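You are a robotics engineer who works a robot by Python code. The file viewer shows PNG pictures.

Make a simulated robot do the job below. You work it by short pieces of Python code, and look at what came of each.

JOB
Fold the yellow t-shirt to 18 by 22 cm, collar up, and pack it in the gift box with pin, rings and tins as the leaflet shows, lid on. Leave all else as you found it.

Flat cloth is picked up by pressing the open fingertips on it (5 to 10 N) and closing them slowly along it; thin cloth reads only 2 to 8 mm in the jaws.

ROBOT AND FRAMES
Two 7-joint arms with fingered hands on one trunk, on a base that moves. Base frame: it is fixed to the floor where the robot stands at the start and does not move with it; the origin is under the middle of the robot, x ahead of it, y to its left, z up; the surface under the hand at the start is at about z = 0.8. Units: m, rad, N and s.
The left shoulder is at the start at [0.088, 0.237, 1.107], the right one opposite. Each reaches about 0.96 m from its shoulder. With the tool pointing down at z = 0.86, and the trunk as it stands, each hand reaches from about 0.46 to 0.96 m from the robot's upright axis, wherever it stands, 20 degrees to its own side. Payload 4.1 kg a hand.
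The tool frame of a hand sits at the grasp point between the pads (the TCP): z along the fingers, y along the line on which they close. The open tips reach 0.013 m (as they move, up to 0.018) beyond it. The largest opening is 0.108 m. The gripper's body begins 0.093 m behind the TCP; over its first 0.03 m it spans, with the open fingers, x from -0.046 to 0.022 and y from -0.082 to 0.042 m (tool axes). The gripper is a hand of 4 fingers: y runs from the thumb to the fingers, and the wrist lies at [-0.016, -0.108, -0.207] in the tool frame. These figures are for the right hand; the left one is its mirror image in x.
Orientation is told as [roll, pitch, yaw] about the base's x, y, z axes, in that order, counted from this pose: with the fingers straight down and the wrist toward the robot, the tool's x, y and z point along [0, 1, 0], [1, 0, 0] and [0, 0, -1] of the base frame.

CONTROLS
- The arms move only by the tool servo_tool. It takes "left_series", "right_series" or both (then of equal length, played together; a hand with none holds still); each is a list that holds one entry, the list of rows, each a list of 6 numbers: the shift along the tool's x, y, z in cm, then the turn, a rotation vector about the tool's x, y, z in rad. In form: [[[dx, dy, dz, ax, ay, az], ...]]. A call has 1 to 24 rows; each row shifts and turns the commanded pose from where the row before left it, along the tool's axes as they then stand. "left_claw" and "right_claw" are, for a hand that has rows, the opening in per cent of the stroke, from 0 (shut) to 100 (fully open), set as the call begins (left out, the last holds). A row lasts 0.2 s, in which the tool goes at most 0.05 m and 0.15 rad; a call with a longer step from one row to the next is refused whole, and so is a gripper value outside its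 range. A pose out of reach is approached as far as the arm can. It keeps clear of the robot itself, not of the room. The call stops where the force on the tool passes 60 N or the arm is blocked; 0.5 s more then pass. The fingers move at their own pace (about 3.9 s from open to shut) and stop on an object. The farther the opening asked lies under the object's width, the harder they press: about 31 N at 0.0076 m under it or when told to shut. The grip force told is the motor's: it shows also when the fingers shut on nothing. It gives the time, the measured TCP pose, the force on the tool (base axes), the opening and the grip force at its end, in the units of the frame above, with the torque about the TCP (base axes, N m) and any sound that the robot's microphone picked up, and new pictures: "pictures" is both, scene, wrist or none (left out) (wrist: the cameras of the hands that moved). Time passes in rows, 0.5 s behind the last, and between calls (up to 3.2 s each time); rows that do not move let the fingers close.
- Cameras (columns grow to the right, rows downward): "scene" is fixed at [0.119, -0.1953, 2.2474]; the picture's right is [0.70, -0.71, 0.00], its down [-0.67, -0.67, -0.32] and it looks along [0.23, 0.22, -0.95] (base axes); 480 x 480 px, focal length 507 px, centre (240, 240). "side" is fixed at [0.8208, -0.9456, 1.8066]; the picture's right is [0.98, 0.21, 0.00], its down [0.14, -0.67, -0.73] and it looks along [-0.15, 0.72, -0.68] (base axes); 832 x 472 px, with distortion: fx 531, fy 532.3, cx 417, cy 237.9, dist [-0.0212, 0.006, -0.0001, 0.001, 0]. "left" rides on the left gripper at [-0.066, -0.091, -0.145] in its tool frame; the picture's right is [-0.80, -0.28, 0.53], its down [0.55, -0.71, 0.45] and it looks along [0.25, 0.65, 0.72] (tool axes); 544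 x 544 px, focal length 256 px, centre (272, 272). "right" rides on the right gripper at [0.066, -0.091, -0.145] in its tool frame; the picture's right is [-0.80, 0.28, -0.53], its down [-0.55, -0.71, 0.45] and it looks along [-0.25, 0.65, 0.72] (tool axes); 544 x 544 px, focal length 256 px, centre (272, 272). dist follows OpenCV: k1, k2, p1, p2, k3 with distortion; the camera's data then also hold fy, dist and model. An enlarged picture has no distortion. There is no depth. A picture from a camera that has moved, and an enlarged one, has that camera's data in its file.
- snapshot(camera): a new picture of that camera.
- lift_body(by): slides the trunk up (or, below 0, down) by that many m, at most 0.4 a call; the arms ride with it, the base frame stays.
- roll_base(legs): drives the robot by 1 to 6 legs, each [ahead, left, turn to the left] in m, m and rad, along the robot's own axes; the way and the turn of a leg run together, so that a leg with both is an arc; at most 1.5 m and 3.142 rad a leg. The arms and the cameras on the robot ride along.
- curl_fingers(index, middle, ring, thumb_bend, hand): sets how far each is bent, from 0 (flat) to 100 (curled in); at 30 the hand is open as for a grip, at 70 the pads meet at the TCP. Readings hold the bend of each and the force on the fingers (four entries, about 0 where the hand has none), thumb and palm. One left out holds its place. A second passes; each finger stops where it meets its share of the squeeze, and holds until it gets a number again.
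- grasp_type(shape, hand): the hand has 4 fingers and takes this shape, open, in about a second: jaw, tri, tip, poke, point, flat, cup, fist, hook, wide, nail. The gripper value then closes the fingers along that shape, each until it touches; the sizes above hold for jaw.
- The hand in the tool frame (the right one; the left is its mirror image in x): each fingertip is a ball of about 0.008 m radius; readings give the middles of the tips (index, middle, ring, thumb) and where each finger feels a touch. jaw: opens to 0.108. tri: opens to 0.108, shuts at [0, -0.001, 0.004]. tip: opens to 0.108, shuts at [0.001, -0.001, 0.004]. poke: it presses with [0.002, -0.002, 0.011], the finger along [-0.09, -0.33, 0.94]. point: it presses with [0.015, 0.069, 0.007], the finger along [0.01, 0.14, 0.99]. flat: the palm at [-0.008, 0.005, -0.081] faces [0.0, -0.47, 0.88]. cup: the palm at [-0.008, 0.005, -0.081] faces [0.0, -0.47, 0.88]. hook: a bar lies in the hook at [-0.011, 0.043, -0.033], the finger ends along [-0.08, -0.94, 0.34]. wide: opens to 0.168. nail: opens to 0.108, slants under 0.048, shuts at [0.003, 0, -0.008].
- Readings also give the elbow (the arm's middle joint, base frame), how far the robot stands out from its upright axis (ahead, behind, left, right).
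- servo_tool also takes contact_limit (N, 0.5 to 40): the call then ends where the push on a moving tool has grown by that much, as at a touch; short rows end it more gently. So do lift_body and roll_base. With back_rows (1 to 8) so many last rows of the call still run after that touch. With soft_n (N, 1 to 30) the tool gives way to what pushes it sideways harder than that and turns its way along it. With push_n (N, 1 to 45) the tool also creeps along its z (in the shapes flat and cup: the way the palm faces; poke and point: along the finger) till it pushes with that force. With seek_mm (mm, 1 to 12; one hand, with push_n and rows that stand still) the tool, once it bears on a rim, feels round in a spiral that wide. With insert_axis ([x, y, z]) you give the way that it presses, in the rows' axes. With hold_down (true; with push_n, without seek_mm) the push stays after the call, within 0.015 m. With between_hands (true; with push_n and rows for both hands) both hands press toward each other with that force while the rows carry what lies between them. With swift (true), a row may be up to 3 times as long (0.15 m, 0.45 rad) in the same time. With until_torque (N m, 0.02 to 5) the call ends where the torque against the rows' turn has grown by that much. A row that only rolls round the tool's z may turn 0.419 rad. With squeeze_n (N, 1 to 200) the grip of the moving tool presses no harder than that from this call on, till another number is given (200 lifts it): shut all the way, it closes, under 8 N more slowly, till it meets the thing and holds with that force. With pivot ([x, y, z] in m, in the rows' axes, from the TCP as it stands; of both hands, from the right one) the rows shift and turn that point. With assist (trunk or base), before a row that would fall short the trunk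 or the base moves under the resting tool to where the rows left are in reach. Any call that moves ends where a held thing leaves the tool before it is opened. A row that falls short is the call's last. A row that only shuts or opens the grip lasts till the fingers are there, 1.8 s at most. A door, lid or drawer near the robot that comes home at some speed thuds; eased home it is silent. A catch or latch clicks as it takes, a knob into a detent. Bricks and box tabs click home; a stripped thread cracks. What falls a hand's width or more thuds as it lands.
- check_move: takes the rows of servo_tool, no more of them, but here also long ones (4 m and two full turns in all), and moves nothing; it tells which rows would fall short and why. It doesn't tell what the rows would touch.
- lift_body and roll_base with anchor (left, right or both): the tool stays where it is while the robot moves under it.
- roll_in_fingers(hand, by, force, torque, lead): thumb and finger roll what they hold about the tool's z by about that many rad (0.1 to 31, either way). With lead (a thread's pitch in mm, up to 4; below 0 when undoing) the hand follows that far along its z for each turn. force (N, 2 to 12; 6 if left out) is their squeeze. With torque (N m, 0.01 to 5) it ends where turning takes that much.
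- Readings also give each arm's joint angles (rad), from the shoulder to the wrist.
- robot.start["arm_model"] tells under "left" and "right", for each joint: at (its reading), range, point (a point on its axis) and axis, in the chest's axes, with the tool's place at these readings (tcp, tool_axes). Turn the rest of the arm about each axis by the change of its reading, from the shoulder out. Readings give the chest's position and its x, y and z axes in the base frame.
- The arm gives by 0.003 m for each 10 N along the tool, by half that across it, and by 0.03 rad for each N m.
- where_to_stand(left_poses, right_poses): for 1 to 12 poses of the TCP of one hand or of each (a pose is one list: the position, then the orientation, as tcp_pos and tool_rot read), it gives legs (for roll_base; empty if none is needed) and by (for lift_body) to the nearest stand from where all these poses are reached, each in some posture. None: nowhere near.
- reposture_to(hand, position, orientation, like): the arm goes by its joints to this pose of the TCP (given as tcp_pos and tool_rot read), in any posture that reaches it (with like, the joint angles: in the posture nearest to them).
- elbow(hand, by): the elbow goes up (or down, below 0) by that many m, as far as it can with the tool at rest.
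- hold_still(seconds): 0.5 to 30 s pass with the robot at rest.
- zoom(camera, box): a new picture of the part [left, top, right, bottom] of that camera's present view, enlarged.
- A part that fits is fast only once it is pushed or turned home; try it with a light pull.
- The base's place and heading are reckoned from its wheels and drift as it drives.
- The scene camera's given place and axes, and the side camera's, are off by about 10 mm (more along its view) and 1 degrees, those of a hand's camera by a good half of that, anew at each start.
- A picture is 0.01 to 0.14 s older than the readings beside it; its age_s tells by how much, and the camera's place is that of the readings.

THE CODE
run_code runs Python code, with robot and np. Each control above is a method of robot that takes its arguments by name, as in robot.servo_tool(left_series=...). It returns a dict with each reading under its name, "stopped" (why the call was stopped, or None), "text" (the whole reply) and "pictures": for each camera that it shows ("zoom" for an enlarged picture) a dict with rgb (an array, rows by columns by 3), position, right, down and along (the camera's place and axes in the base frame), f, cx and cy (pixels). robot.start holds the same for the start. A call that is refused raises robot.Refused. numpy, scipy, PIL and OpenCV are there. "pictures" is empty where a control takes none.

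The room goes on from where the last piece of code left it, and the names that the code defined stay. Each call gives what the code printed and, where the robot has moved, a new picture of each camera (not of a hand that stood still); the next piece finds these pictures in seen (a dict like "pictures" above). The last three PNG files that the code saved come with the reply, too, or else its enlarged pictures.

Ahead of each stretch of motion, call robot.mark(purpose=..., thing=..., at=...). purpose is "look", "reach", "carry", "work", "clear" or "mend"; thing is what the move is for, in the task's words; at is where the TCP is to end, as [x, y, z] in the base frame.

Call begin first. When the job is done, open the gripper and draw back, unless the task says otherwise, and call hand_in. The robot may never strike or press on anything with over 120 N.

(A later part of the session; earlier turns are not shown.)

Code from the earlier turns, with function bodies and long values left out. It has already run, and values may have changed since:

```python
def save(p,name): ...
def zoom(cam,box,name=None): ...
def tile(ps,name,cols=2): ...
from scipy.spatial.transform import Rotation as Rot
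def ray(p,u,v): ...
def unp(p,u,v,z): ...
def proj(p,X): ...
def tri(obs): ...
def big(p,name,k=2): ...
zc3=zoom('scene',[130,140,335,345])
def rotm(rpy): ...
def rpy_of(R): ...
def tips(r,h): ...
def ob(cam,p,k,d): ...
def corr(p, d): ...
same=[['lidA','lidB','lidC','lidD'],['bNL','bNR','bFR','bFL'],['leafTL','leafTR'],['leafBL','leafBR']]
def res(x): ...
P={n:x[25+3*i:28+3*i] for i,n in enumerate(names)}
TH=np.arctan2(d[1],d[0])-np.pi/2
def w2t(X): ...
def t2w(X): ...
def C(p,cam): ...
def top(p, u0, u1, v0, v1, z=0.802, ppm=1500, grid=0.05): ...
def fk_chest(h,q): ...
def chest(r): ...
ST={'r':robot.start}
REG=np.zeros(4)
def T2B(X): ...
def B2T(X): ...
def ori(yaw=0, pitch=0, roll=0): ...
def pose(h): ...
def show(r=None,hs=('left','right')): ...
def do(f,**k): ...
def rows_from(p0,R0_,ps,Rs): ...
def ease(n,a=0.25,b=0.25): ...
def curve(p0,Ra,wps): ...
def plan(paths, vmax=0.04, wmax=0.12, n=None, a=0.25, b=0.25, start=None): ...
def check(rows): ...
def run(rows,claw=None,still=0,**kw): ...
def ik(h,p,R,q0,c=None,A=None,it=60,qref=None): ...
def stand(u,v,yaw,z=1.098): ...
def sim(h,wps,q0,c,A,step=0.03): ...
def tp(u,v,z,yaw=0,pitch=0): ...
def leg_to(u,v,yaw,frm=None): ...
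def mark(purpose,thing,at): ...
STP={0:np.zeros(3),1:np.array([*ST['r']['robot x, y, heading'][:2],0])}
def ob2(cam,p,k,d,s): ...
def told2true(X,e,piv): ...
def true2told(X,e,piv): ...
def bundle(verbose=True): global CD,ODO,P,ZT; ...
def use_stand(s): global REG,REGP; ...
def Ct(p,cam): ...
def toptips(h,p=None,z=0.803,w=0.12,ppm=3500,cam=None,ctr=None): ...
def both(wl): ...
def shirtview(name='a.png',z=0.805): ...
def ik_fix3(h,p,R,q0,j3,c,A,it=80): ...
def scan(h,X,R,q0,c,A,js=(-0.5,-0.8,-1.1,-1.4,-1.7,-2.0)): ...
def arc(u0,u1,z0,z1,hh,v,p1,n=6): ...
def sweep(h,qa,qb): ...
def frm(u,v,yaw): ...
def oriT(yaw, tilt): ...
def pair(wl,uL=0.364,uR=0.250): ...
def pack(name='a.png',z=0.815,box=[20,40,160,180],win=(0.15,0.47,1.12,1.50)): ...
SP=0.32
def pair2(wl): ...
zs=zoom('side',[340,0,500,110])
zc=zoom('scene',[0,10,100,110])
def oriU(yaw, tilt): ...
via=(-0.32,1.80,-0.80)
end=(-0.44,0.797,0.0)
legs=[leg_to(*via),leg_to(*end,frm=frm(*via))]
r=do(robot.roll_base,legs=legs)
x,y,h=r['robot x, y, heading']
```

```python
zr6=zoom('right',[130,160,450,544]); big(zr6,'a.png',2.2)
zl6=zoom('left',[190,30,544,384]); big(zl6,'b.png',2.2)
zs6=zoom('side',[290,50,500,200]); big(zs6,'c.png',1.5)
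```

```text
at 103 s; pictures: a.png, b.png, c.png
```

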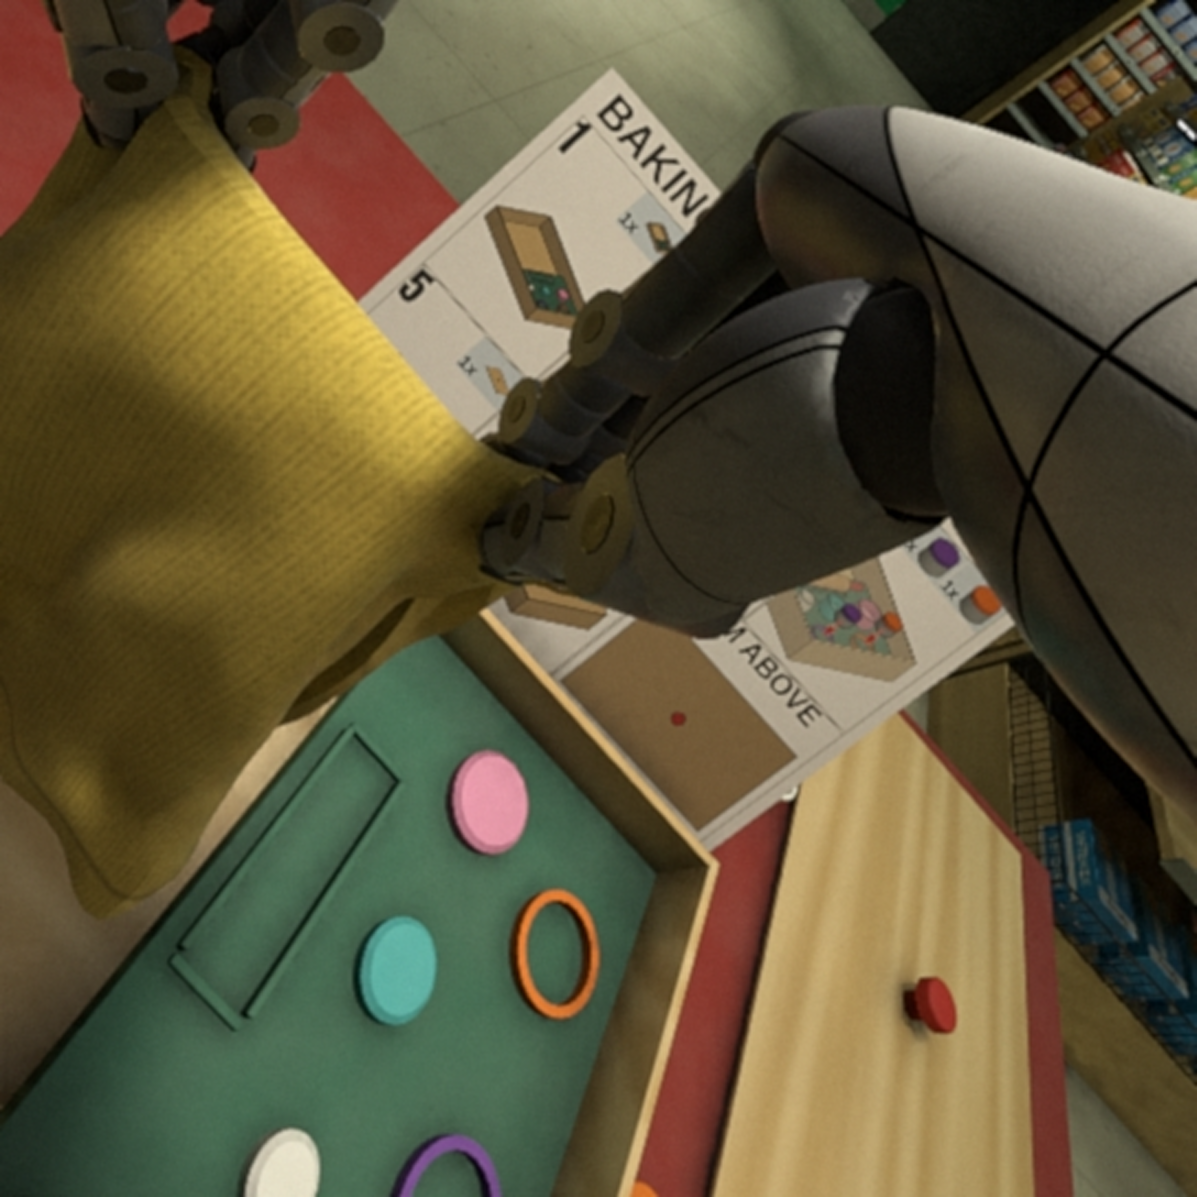

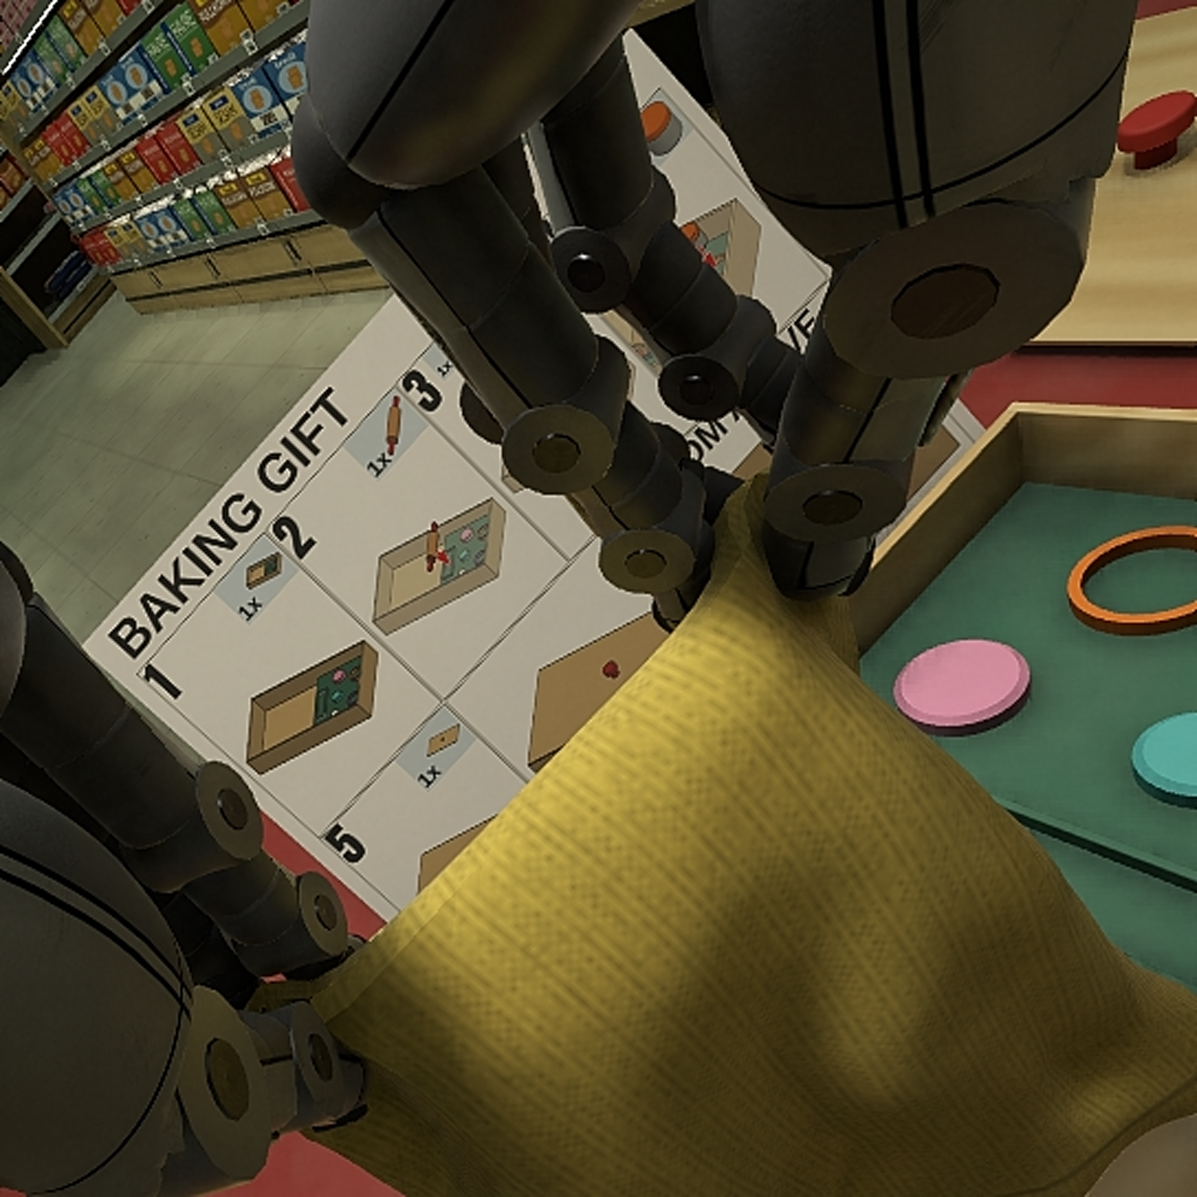

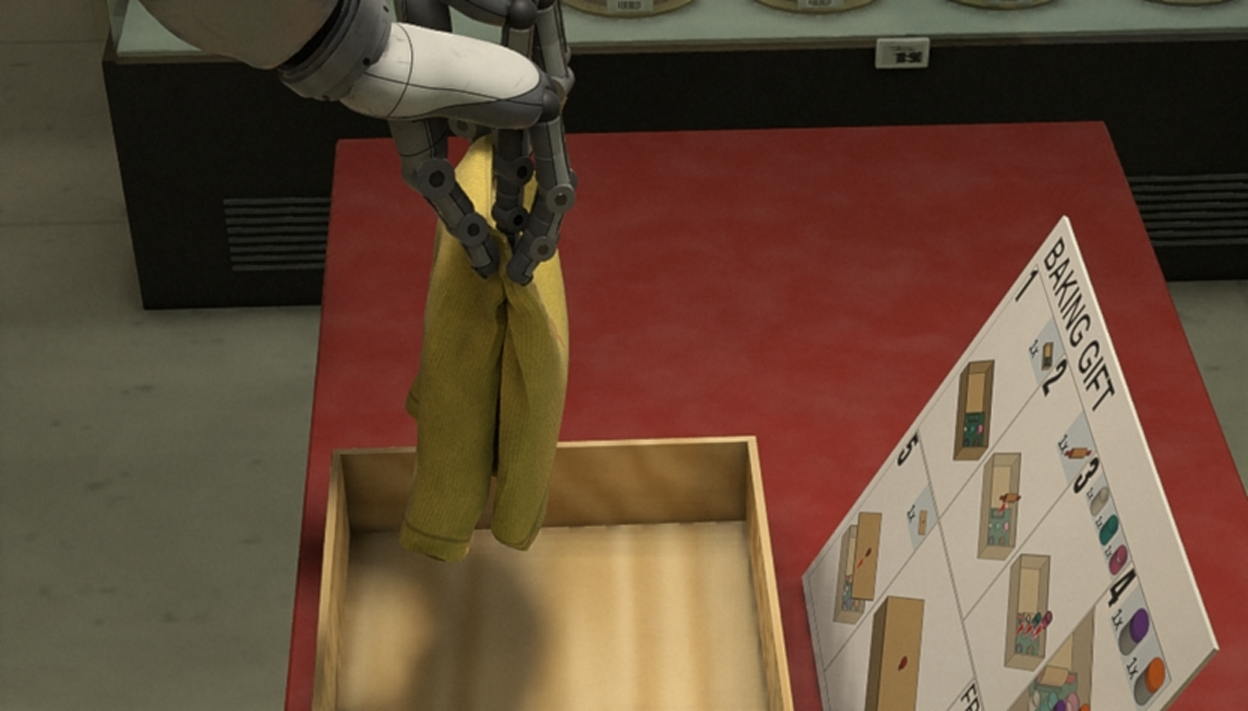

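```python
STP[3]=np.array([*ST['r']['robot x, y, heading'][:2],0])
ob2('right',zr6,2.2,dict(leafTL=(612,67),bFR=(720,863),knob=(938,1005),pinkpeg=(492,801),tealpeg=(399,968),ocol=(557,953),lidC=(1021,853),tFR=(1048,875),cr1=(353,724),cr2=(403,780),cr3=(237,1030),cr4=(170,960)),3)
ob2('left',zl6,2.2,dict(leafTL=(82,645),bFR=(1011,403),pinkpeg=(962,681),knob=(1160,116),leafTR=(628,28)),3)
ob2('scene',zc3,2.5,dict(ocol=(946,561),cr1=(664,418),cr2=(735,449),cr3=(620,647),cr4=(551,611)),0)
same.append(['cr1','cr2','cr3','cr4'])
bundle(); use_stand(3); show()
for n in P:
    if n[0] in 'btpwokc': print(n,w2t(P[n]))
```

```text
{'scene': array([ 0.0002,  0.0027,  0.0173,  0.0008, -0.0033, -0.0054]), 'side': array([-0.0024, -0.001 , -0.0007, -0.0092,  0.0027, -0.0086]), 'right': array([-0.0001,  0.0011, -0.0032, -0.0092,  0.0121, -0.0082]), 'left': array([-0.0019, -0.0018,  0.0185, -0.0053, -0.0112, -0.012 ])} 0.799858945986747 {0: array([0., 0., 0.]), 1: array([ 0.005 , -0.0025, -0.0117]), 2: array([ 0.0094, -0.0055, -0.0063]), 3: array([-0.0036, -0.007 , -0.0418])} 94.56548097507277
('tr', 'scene') 0 [-1.9345 -0.3463]
('tNR', 'right') 0 [0.4127 2.5912]
('bFL', 'side') 0 [-0.7876 -2.1339]
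('pinkpeg', 'side') 0 [0.9171 3.0862]
('Lth', 'side') 0 [2.1346 0.9805]
('bFR', 'right') 1 [-3.464  -1.3433]
('tFL', 'left') 1 [-0.6453 -2.8254]
('bFR', 'right') 2 [-0.9094 -3.4911]
('pt', 'right') 2 [1.0862 1.8533]
('bNR', 'left') 2 [2.1422 0.1414]
('tr', 'left') 2 [1.8067 0.3915]
('knob', 'right') 3 [ 2.0487 -0.0054]
('ocol', 'right') 3 [6.8763 0.1034]
('lidC', 'right') 3 [-0.5975  3.3837]
('cr2', 'right') 3 [-3.8089 -0.7029]
('bFR', 'left') 3 [ 3.2817 -0.5572]
('pinkpeg', 'left') 3 [-1.9788 -0.1272]
('ocol', 'scene') 0 [ 3.0445 -0.5226]
('cr1', 'scene') 0 [ 2.1434 -1.9277]
('cr2', 'scene') 0 [-2.0749  0.8044]
t 102.6 stopped None {}
  left T [0.1502 0.8613 1.1137] rpy [ 0.045 -0.141 -0.326] F [4.3, 0.6, 0.0] open 0.0 grip 31.0 ff [0.0, 0.0, 0.0, 0.1, 0.0, 0.0]
  right T [0.1494 0.7414 1.114 ] rpy [-0.049 -0.141  0.324] F [-1.4, 1.1, 0.0] open 0.0 grip 31.4 ff [0.0, 0.0, 0.0, 0.1, 0.0, 0.0]
bFL [0.3072 0.9216 0.8696]
bFLb [0.3064 0.9204 0.8011]
bFR [0.3075 0.4587 0.87  ]
bNL [0.0242 0.9198 0.8699]
bNLb [0.0233 0.9189 0.7999]
bNR [0.0262 0.4575 0.8702]
colF [0.3684 1.4182 0.803 ]
colN [0.2597 1.4173 0.803 ]
cr1 [0.2274 0.6734 0.8247]
cr2 [0.2262 0.6355 0.8246]
cr3 [0.1077 0.634  0.8247]
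cr4 [0.1077 0.6743 0.8247]
knob [0.3949 0.211  0.836 ]
ocol [0.2229 0.5105 0.8363]
ot [0.1559 0.4136 0.8349]
pinkpeg [0.2507 0.5871 0.8354]
pr [0.0662 0.3755 0.8288]
pt [0.1033 0.0408 0.831 ]
tFL [0.6544 1.503  0.7992]
tFR [ 0.6573 -0.0006  0.8   ]
tNR [-0.0009 -0.0005  0.7984]
tealpeg [0.1628 0.5875 0.8351]
tr [0.0377 0.1438 0.8272]
whitepeg [0.0842 0.5865 0.8356]
wr [0.4388 0.3903 0.8305]
at 103 s; pictures: none, as the robot has not moved
```

```python
def pairU(wl,vL=0.861,vR=0.741):
    return {'left':[(T2B([u,vL+dv,z]),oriU(-SP,t)) for u,dv,z,t in wl],'right':[(T2B([u,vR+dv,z]),oriU(SP,t)) for u,dv,z,t in wl]}
rows,tr=plan(pairU([(0.225,0,1.095,0.17),(0.26,0,1.055,0.19),(0.27,0,1.010,0.2)]),vmax=0.015,a=0.3,b=0.4)
print(len(rows['left'])); check(rows)
mark('carry','yellow t-shirt',T2B([0.075,0.861,0.85]))
r=run(rows,still=1); show(); print(r['right_joint angles'])
big(zoom('side',[320,90,490,215]),'c.png',1.5)
```

```text
14
['every row is in reach', 'left fingertips at the last pose, as now bent (base frame): [[0.529, 0.345, 1.006], [0.529, 0.366, 1.006], [0.526, 0.384, 1.012], [0.513, 0.357, 1.004]]', 'right fingertips at the last pose, as now bent (base frame): [[0.552, 0.251, 1.006], [0.563, 0.238, 1.005], [0.567, 0.216, 1.012], [0.544, 0.235, 1.004]]']
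t 106.9 stopped None {}
  left T [0.2695 0.8614 1.01  ] rpy [ 0.065 -0.19  -0.332] F [2.2, 0.2, 2.1] open 0.0 grip 31.4 ff [0.1, 0.1, 0.1, 0.1, 0.0, 0.0]
  right T [0.2696 0.7411 1.0097] rpy [-0.066 -0.192  0.323] F [-0.8, 2.4, 2.6] open 0.0 grip 30.6 ff [0.0, 0.0, 0.0, 0.0, 0.0, 0.0]
[2.009, 0.773, -1.998, 1.557, -1.892, 0.6, -1.962]
at 107 s; pictures: scene, right, left, side, c.png
```

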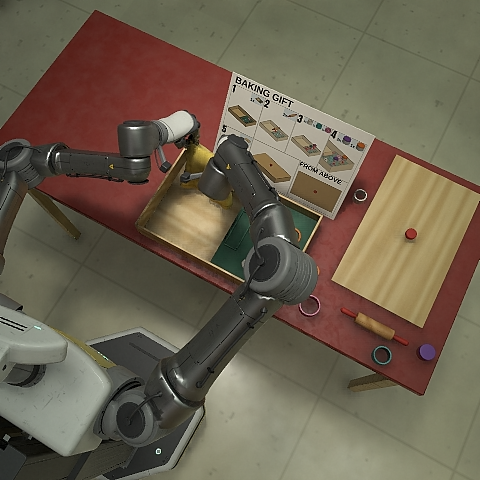

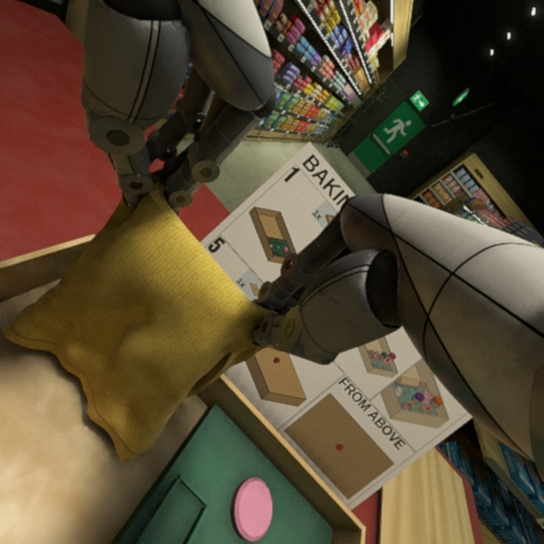

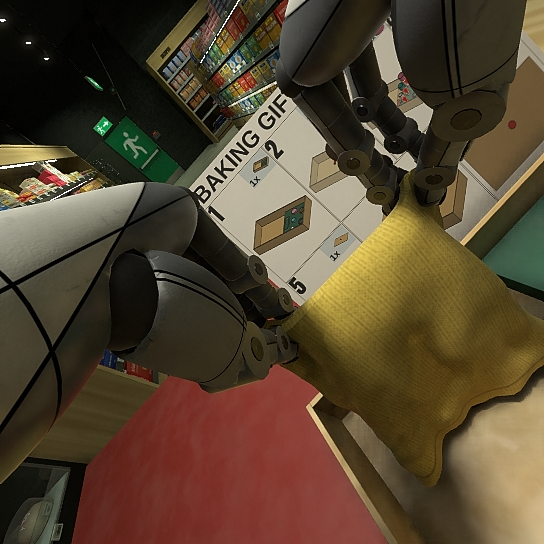

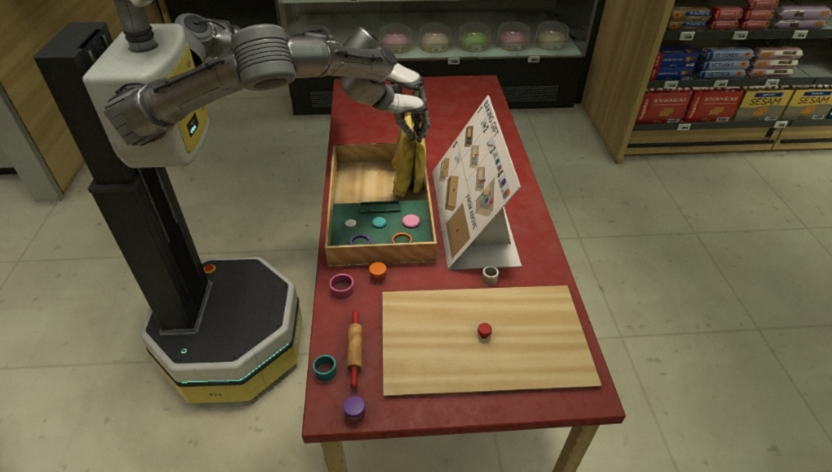

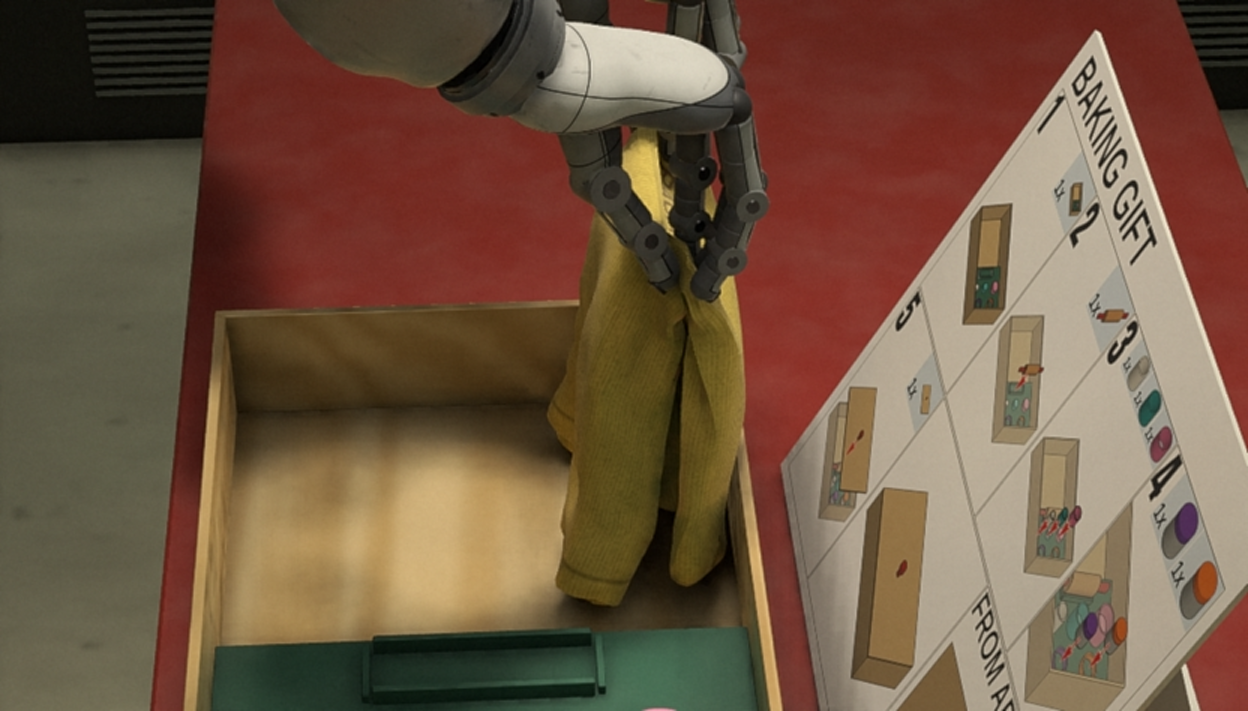

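```python
rows,tr=plan(pairU([(0.260,0,1.001,0.22),(0.217,0,0.993,0.28),(0.172,0,0.972,0.33),(0.135,0,0.940,0.35)]),vmax=0.014,a=0.2,b=0.2)
print(len(rows['left'])); check(rows)
r=run(rows); show(); print(r['right_joint angles'])
big(zoom('side',[320,90,490,215]),'c.png',1.5)
big(zoom('scene',[130,130,260,260]),'b.png',2)
```

```text
13
['every row is in reach', 'left fingertips at the last pose, as now bent (base frame): [[0.399, 0.312, 0.936], [0.399, 0.333, 0.937], [0.395, 0.351, 0.943], [0.384, 0.323, 0.933]]', 'right fingertips at the last pose, as now bent (base frame): [[0.422, 0.218, 0.936], [0.433, 0.205, 0.937], [0.436, 0.183, 0.943], [0.414, 0.203, 0.933]]']
t 110.7 stopped None {}
  left T [0.1347 0.8597 0.9404] rpy [ 0.108 -0.33  -0.333] F [1.2, 0.8, 0.0] open 0.0 grip 31.1 ff [0.0, 0.1, 0.0, 0.0, 0.1, 0.1]
  right T [0.1349 0.7411 0.9402] rpy [-0.112 -0.326  0.345] F [1.3, 0.8, 1.8] open 0.0 grip 31.3 ff [0.1, 0.0, 0.0, 0.1, 0.0, 0.1]
[1.892, 0.796, -1.885, 2.159, -2.574, 1.096, -1.288]
at 111 s; pictures: scene, right, left, side, c.png, b.png
```

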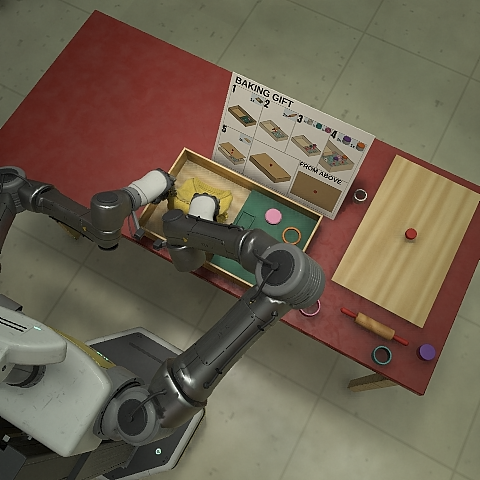

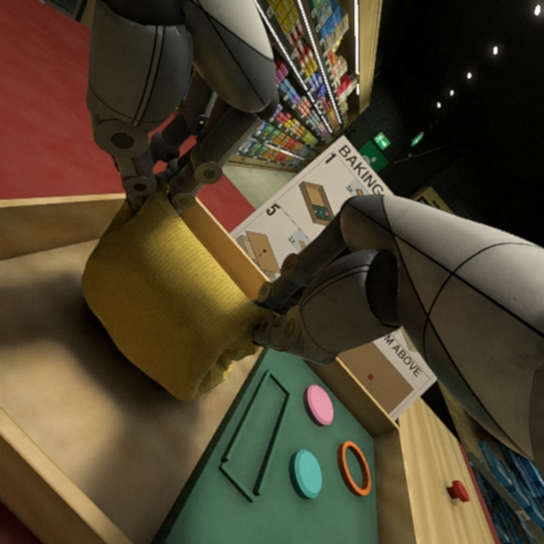

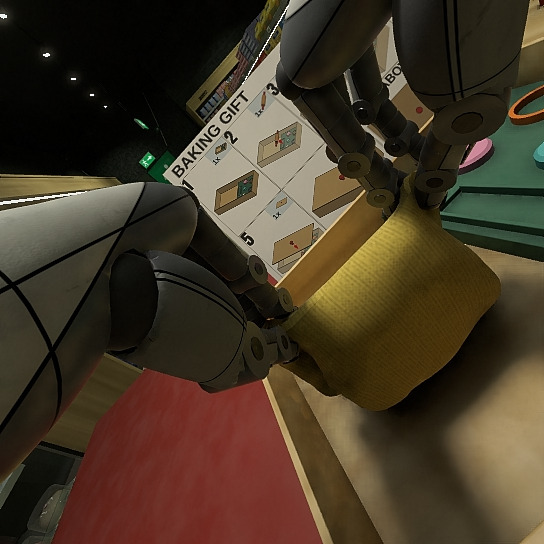

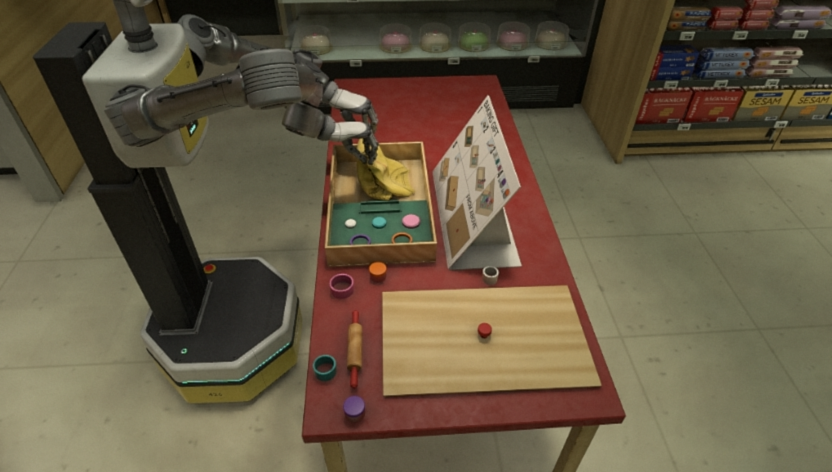

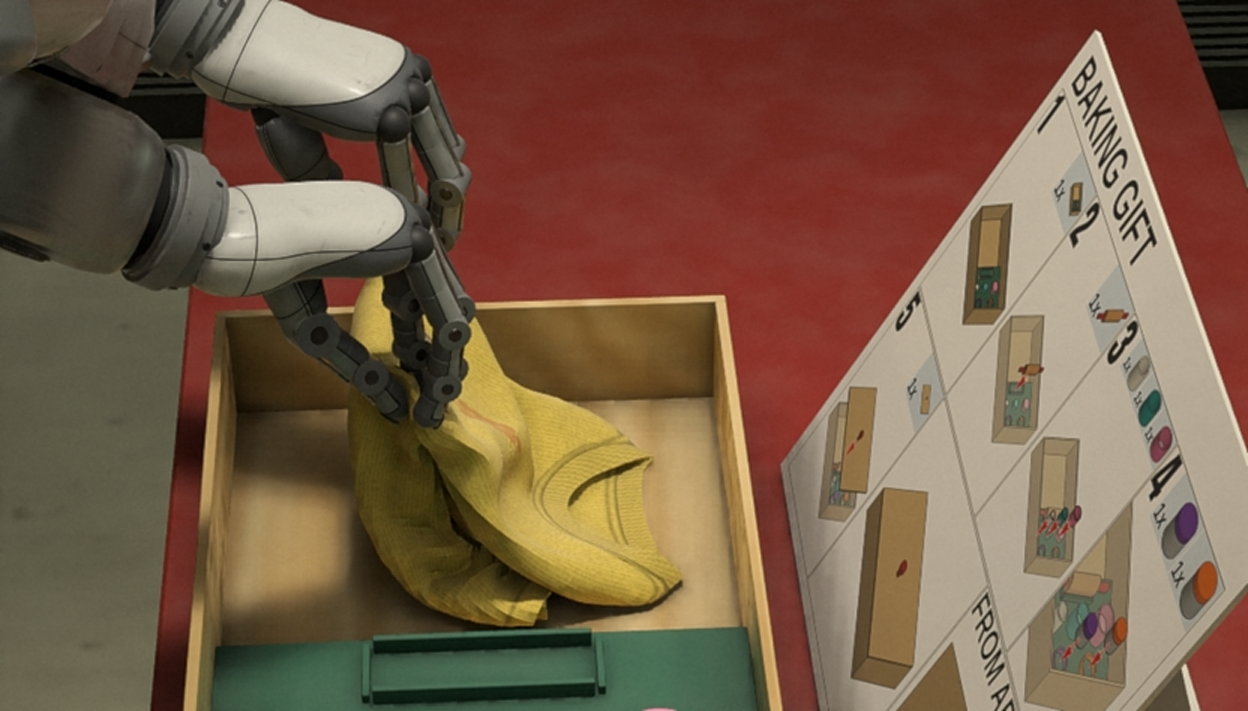

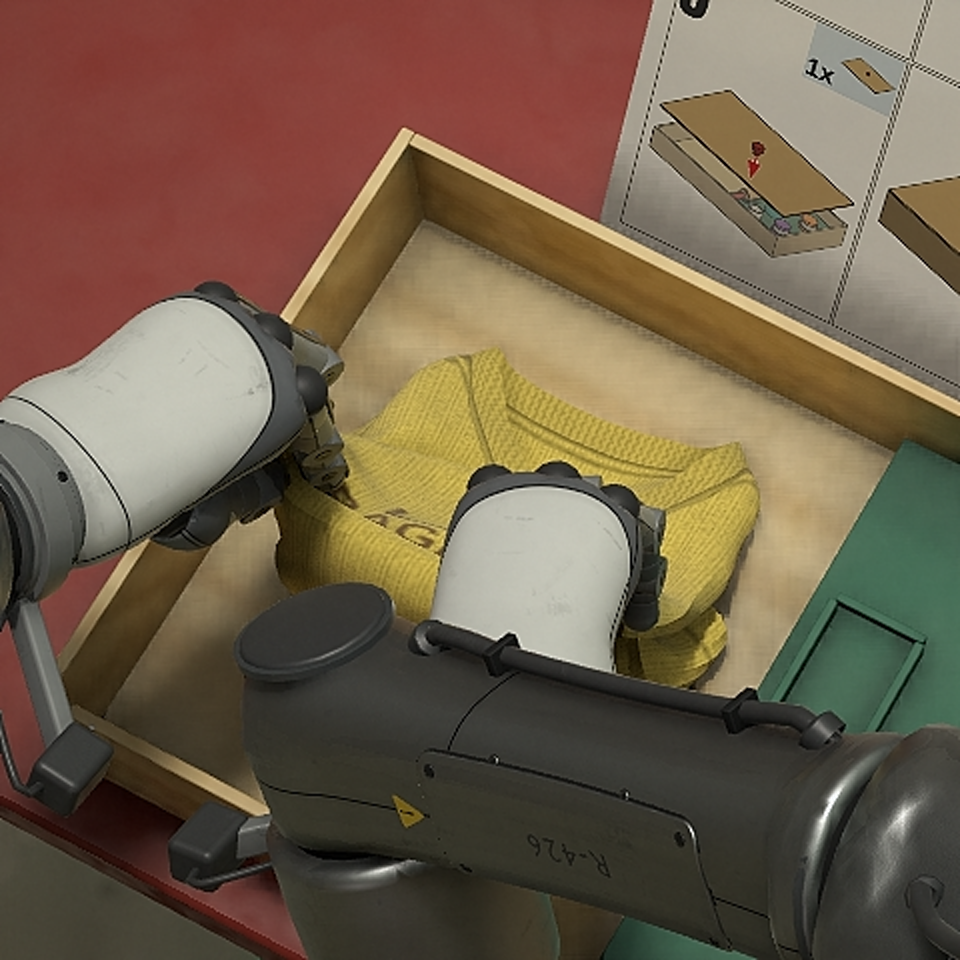

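```python
mark('mend','yellow t-shirt',T2B([0.32,0.861,1.02]))
rows,tr=plan(pairU([(0.19,0,0.99,0.3),(0.255,0,1.021,0.22),(0.32,0,1.022,0.2)]),vmax=0.018,a=0.2,b=0.35)
print(len(rows['left'])); check(rows)
r=run(rows,still=1); show(); print(r['right_joint angles'])
big(zoom('side',[320,90,490,215]),'c.png',1.5)
```

```text
14
['every row is in reach', 'left fingertips at the last pose, as now bent (base frame): [[0.577, 0.357, 1.018], [0.578, 0.378, 1.018], [0.574, 0.396, 1.024], [0.562, 0.369, 1.016]]', 'right fingertips at the last pose, as now bent (base frame): [[0.601, 0.262, 1.019], [0.611, 0.248, 1.018], [0.615, 0.226, 1.025], [0.593, 0.246, 1.017]]']
t 114.6 stopped None {}
  left T [0.3201 0.8608 1.0222] rpy [ 0.072 -0.192 -0.326] F [0.4, 2.1, -0.4] open 0.0 grip 30.8 ff [0.0, 0.0, 0.0, 0.0, 0.0, 0.0]
  right T [0.32   0.7401 1.0229] rpy [-0.063 -0.196  0.323] F [-1.4, 2.3, -0.2] open 0.0 grip 30.9 ff [0.0, 0.1, 0.1, 0.1, 0.0, 0.0]
[1.962, 0.735, -1.988, 1.346, -1.682, 0.55, -2.236]
at 115 s; pictures: scene, right, left, side, c.png
```

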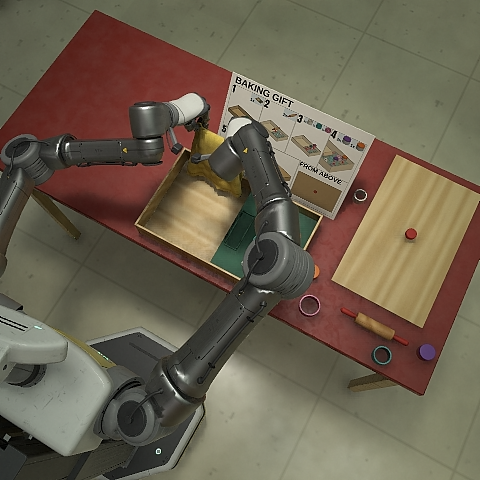

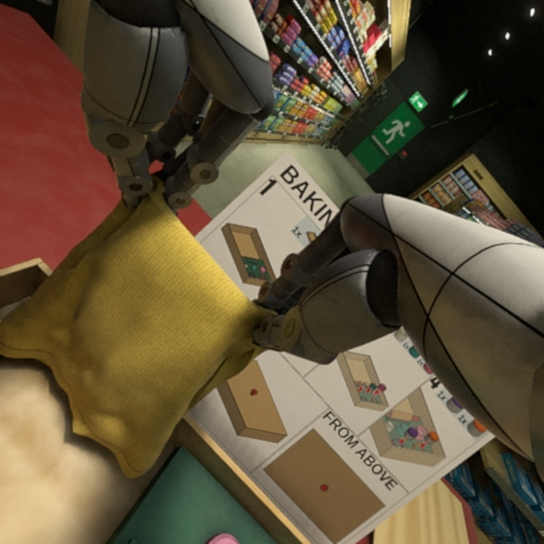

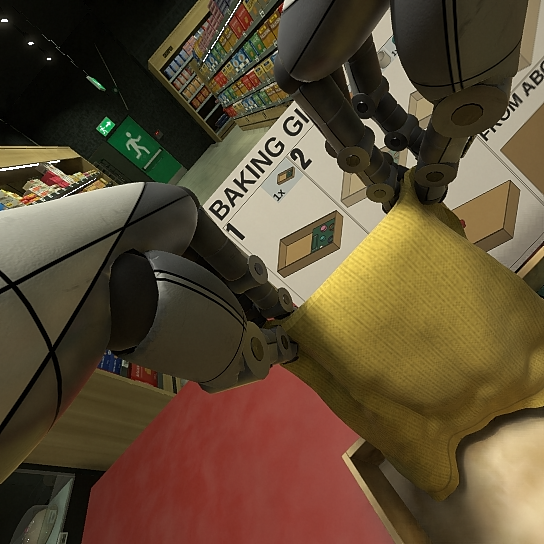

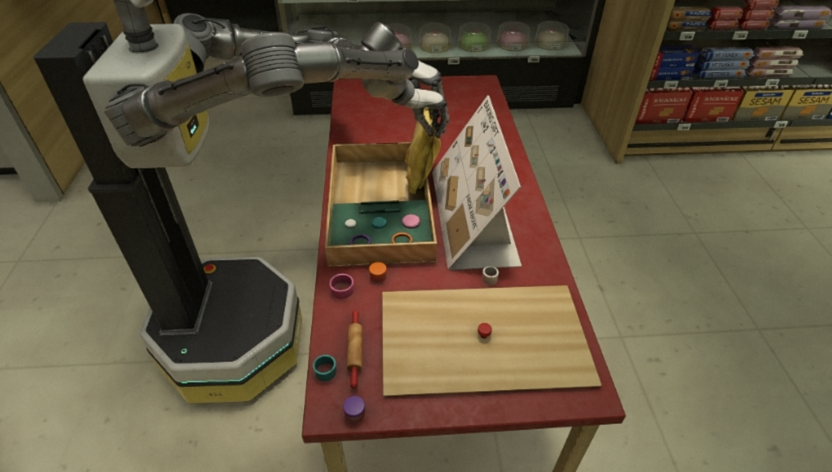

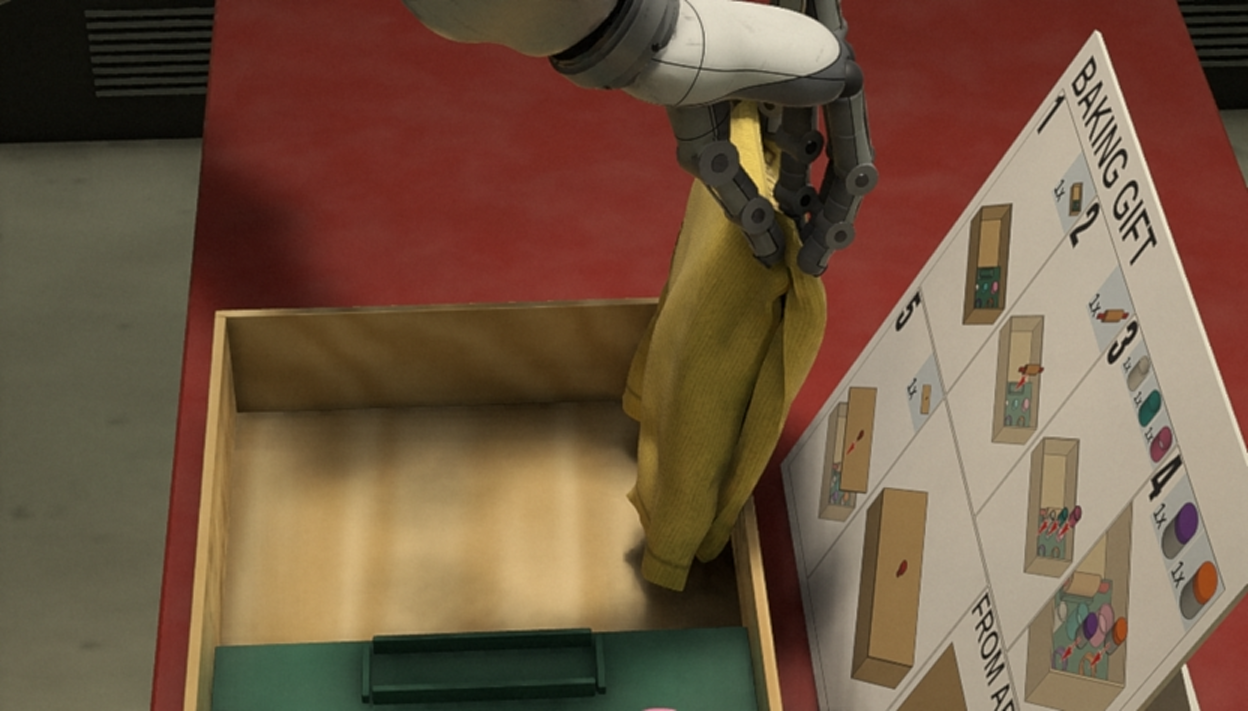

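```python
mark('carry','yellow t-shirt',T2B([0.075,0.861,0.85]))
rows,tr=plan(pairU([(0.305,0,1.006,0.2),(0.268,0,1.000,0.22),(0.225,0,0.991,0.28),(0.18,0,0.968,0.33),(0.14,0,0.933,0.35)]),vmax=0.015,a=0.2,b=0.2)
print(len(rows['left']))
r=run(rows); show(); print(r['right_joint angles'])
big(zoom('side',[320,90,490,215]),'c.png',1.5)
big(zoom('scene',[130,130,260,260]),'b.png',2)
```

```text
16
t 118.5 stopped None {}
  left T [0.1398 0.8612 0.9332] rpy [ 0.11  -0.325 -0.339] F [0.8, 1.4, 0.1] open 0.0 grip 30.9 ff [0.0, 0.1, 0.1, 0.0, 0.0, 0.0]
  right T [0.1398 0.7415 0.9334] rpy [-0.11  -0.325  0.335] F [1.6, 1.5, 2.1] open 0.0 grip 30.6 ff [0.1, 0.0, 0.0, 0.1, 0.1, 0.1]
[1.885, 0.778, -1.897, 2.138, -2.583, 1.093, -1.272]
at 119 s; pictures: scene, right, left, side, c.png, b.png
```

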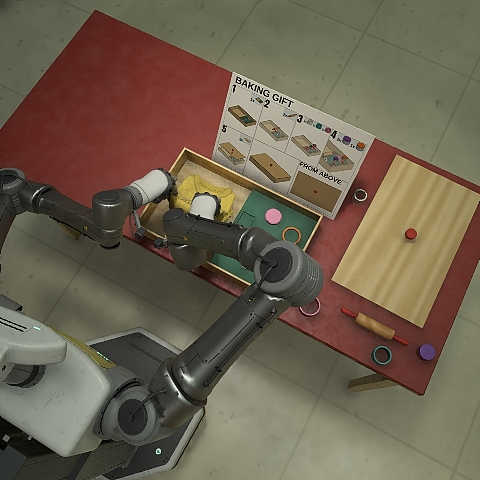

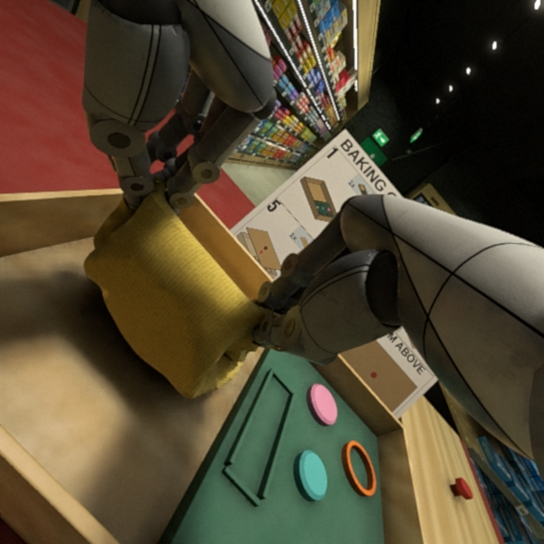

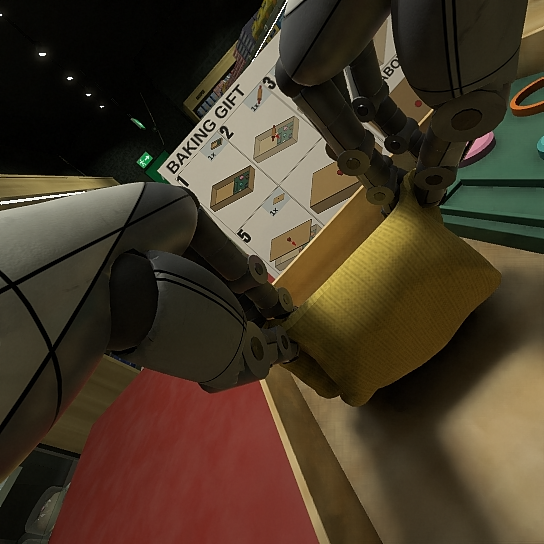

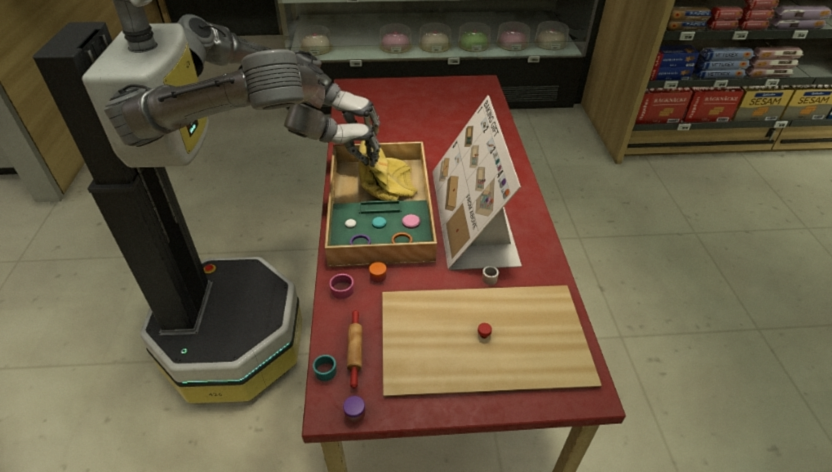

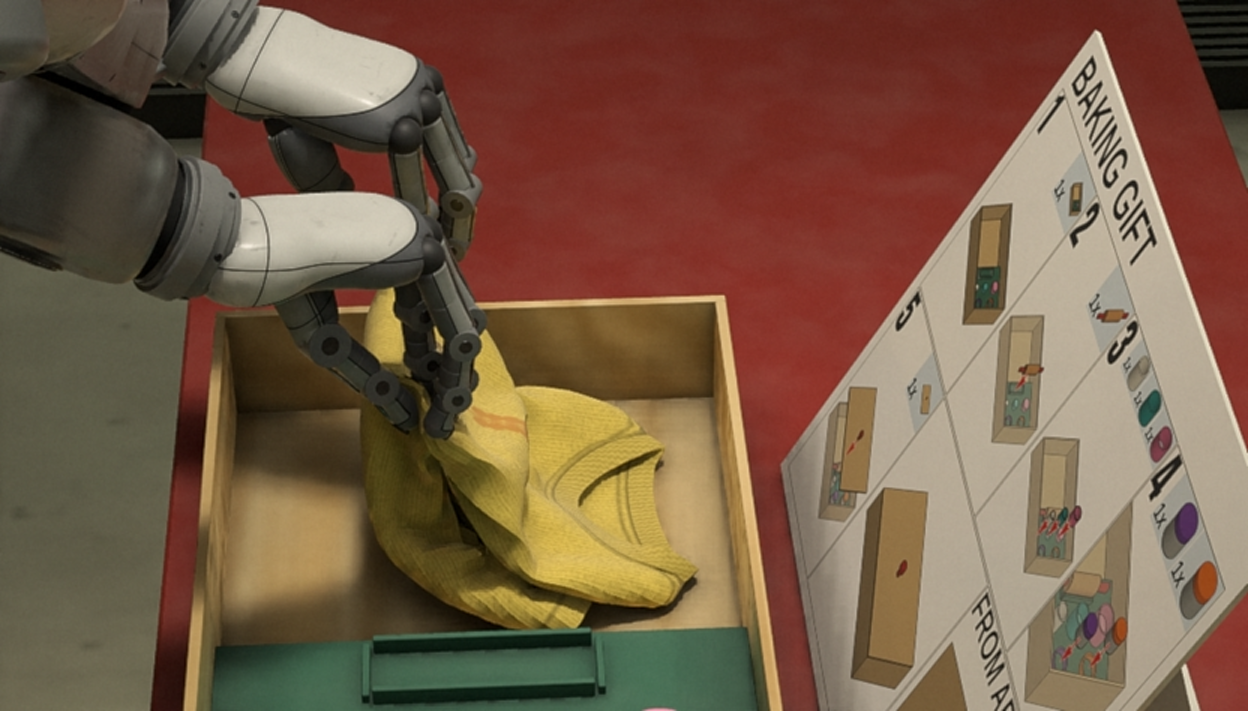

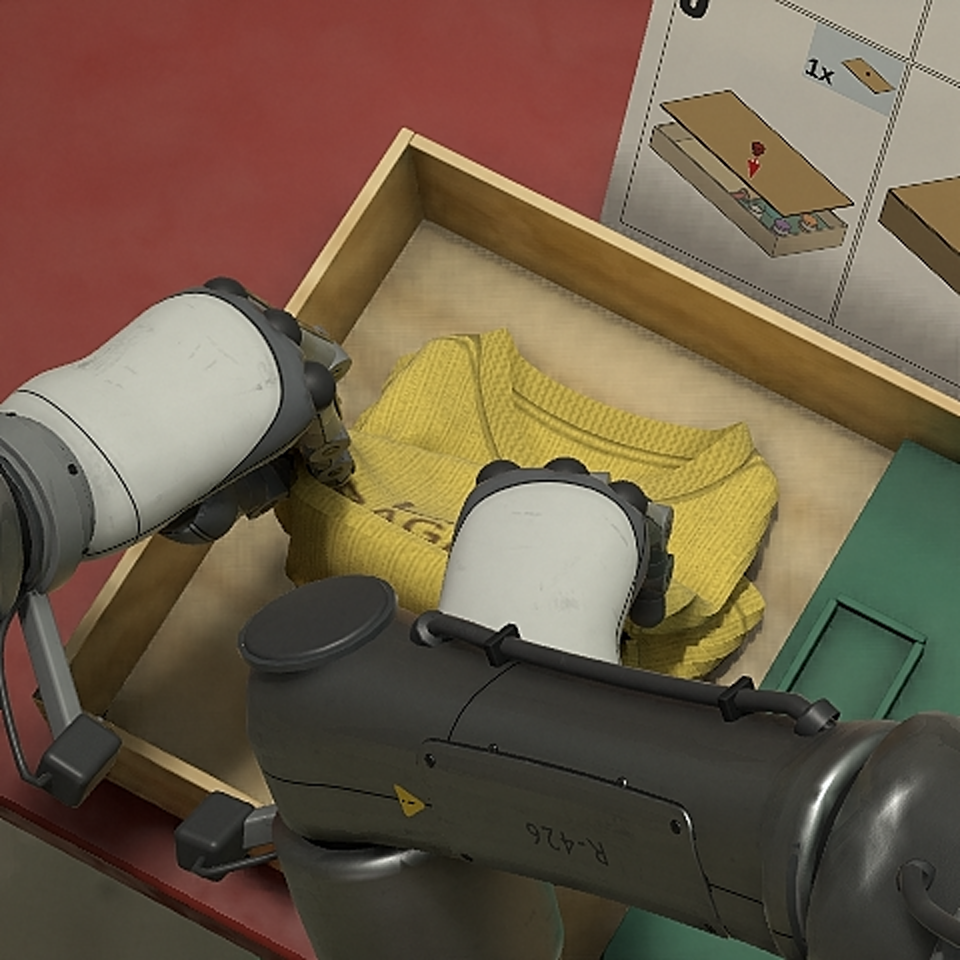

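```python
rows,tr=plan(pairU([(0.097,0,0.897,0.25),(0.069,0,0.870,0.1),(0.071,0,0.853,0.03)]),vmax=0.014,a=0.2,b=0.35)
print(len(rows['left'])); check(rows)
r=run(rows); show(); print(r['right_joint angles'])
big(zoom('side',[320,130,450,215]),'c.png',1.5)
big(zoom('scene',[130,130,260,260]),'b.png',2)
```

```text
10
['every row is in reach', 'left fingertips at the last pose, as now bent (base frame): [[0.335, 0.297, 0.848], [0.337, 0.318, 0.847], [0.333, 0.336, 0.853], [0.32, 0.308, 0.848]]', 'right fingertips at the last pose, as now bent (base frame): [[0.359, 0.202, 0.848], [0.37, 0.189, 0.846], [0.375, 0.167, 0.853], [0.351, 0.186, 0.848]]']
t 121.2 stopped None {}
  left T [0.071  0.8608 0.8531] rpy [ 0.01  -0.033 -0.321] F [0.6, 1.0, 3.9] open 0.0 grip 31.7 ff [0.0, 0.0, 0.0, 0.0, 0.0, 0.1]
  right T [0.0714 0.74   0.8531] rpy [-0.014 -0.033  0.326] F [-0.3, 0.7, 2.3] open 0.0 grip 31.0 ff [0.1, 0.0, 0.0, 0.0, 0.0, 0.0]
[1.806, 0.733, -1.946, 2.107, -2.402, 0.935, -1.318]
at 122 s; pictures: scene, right, left, side, c.png, b.png
```

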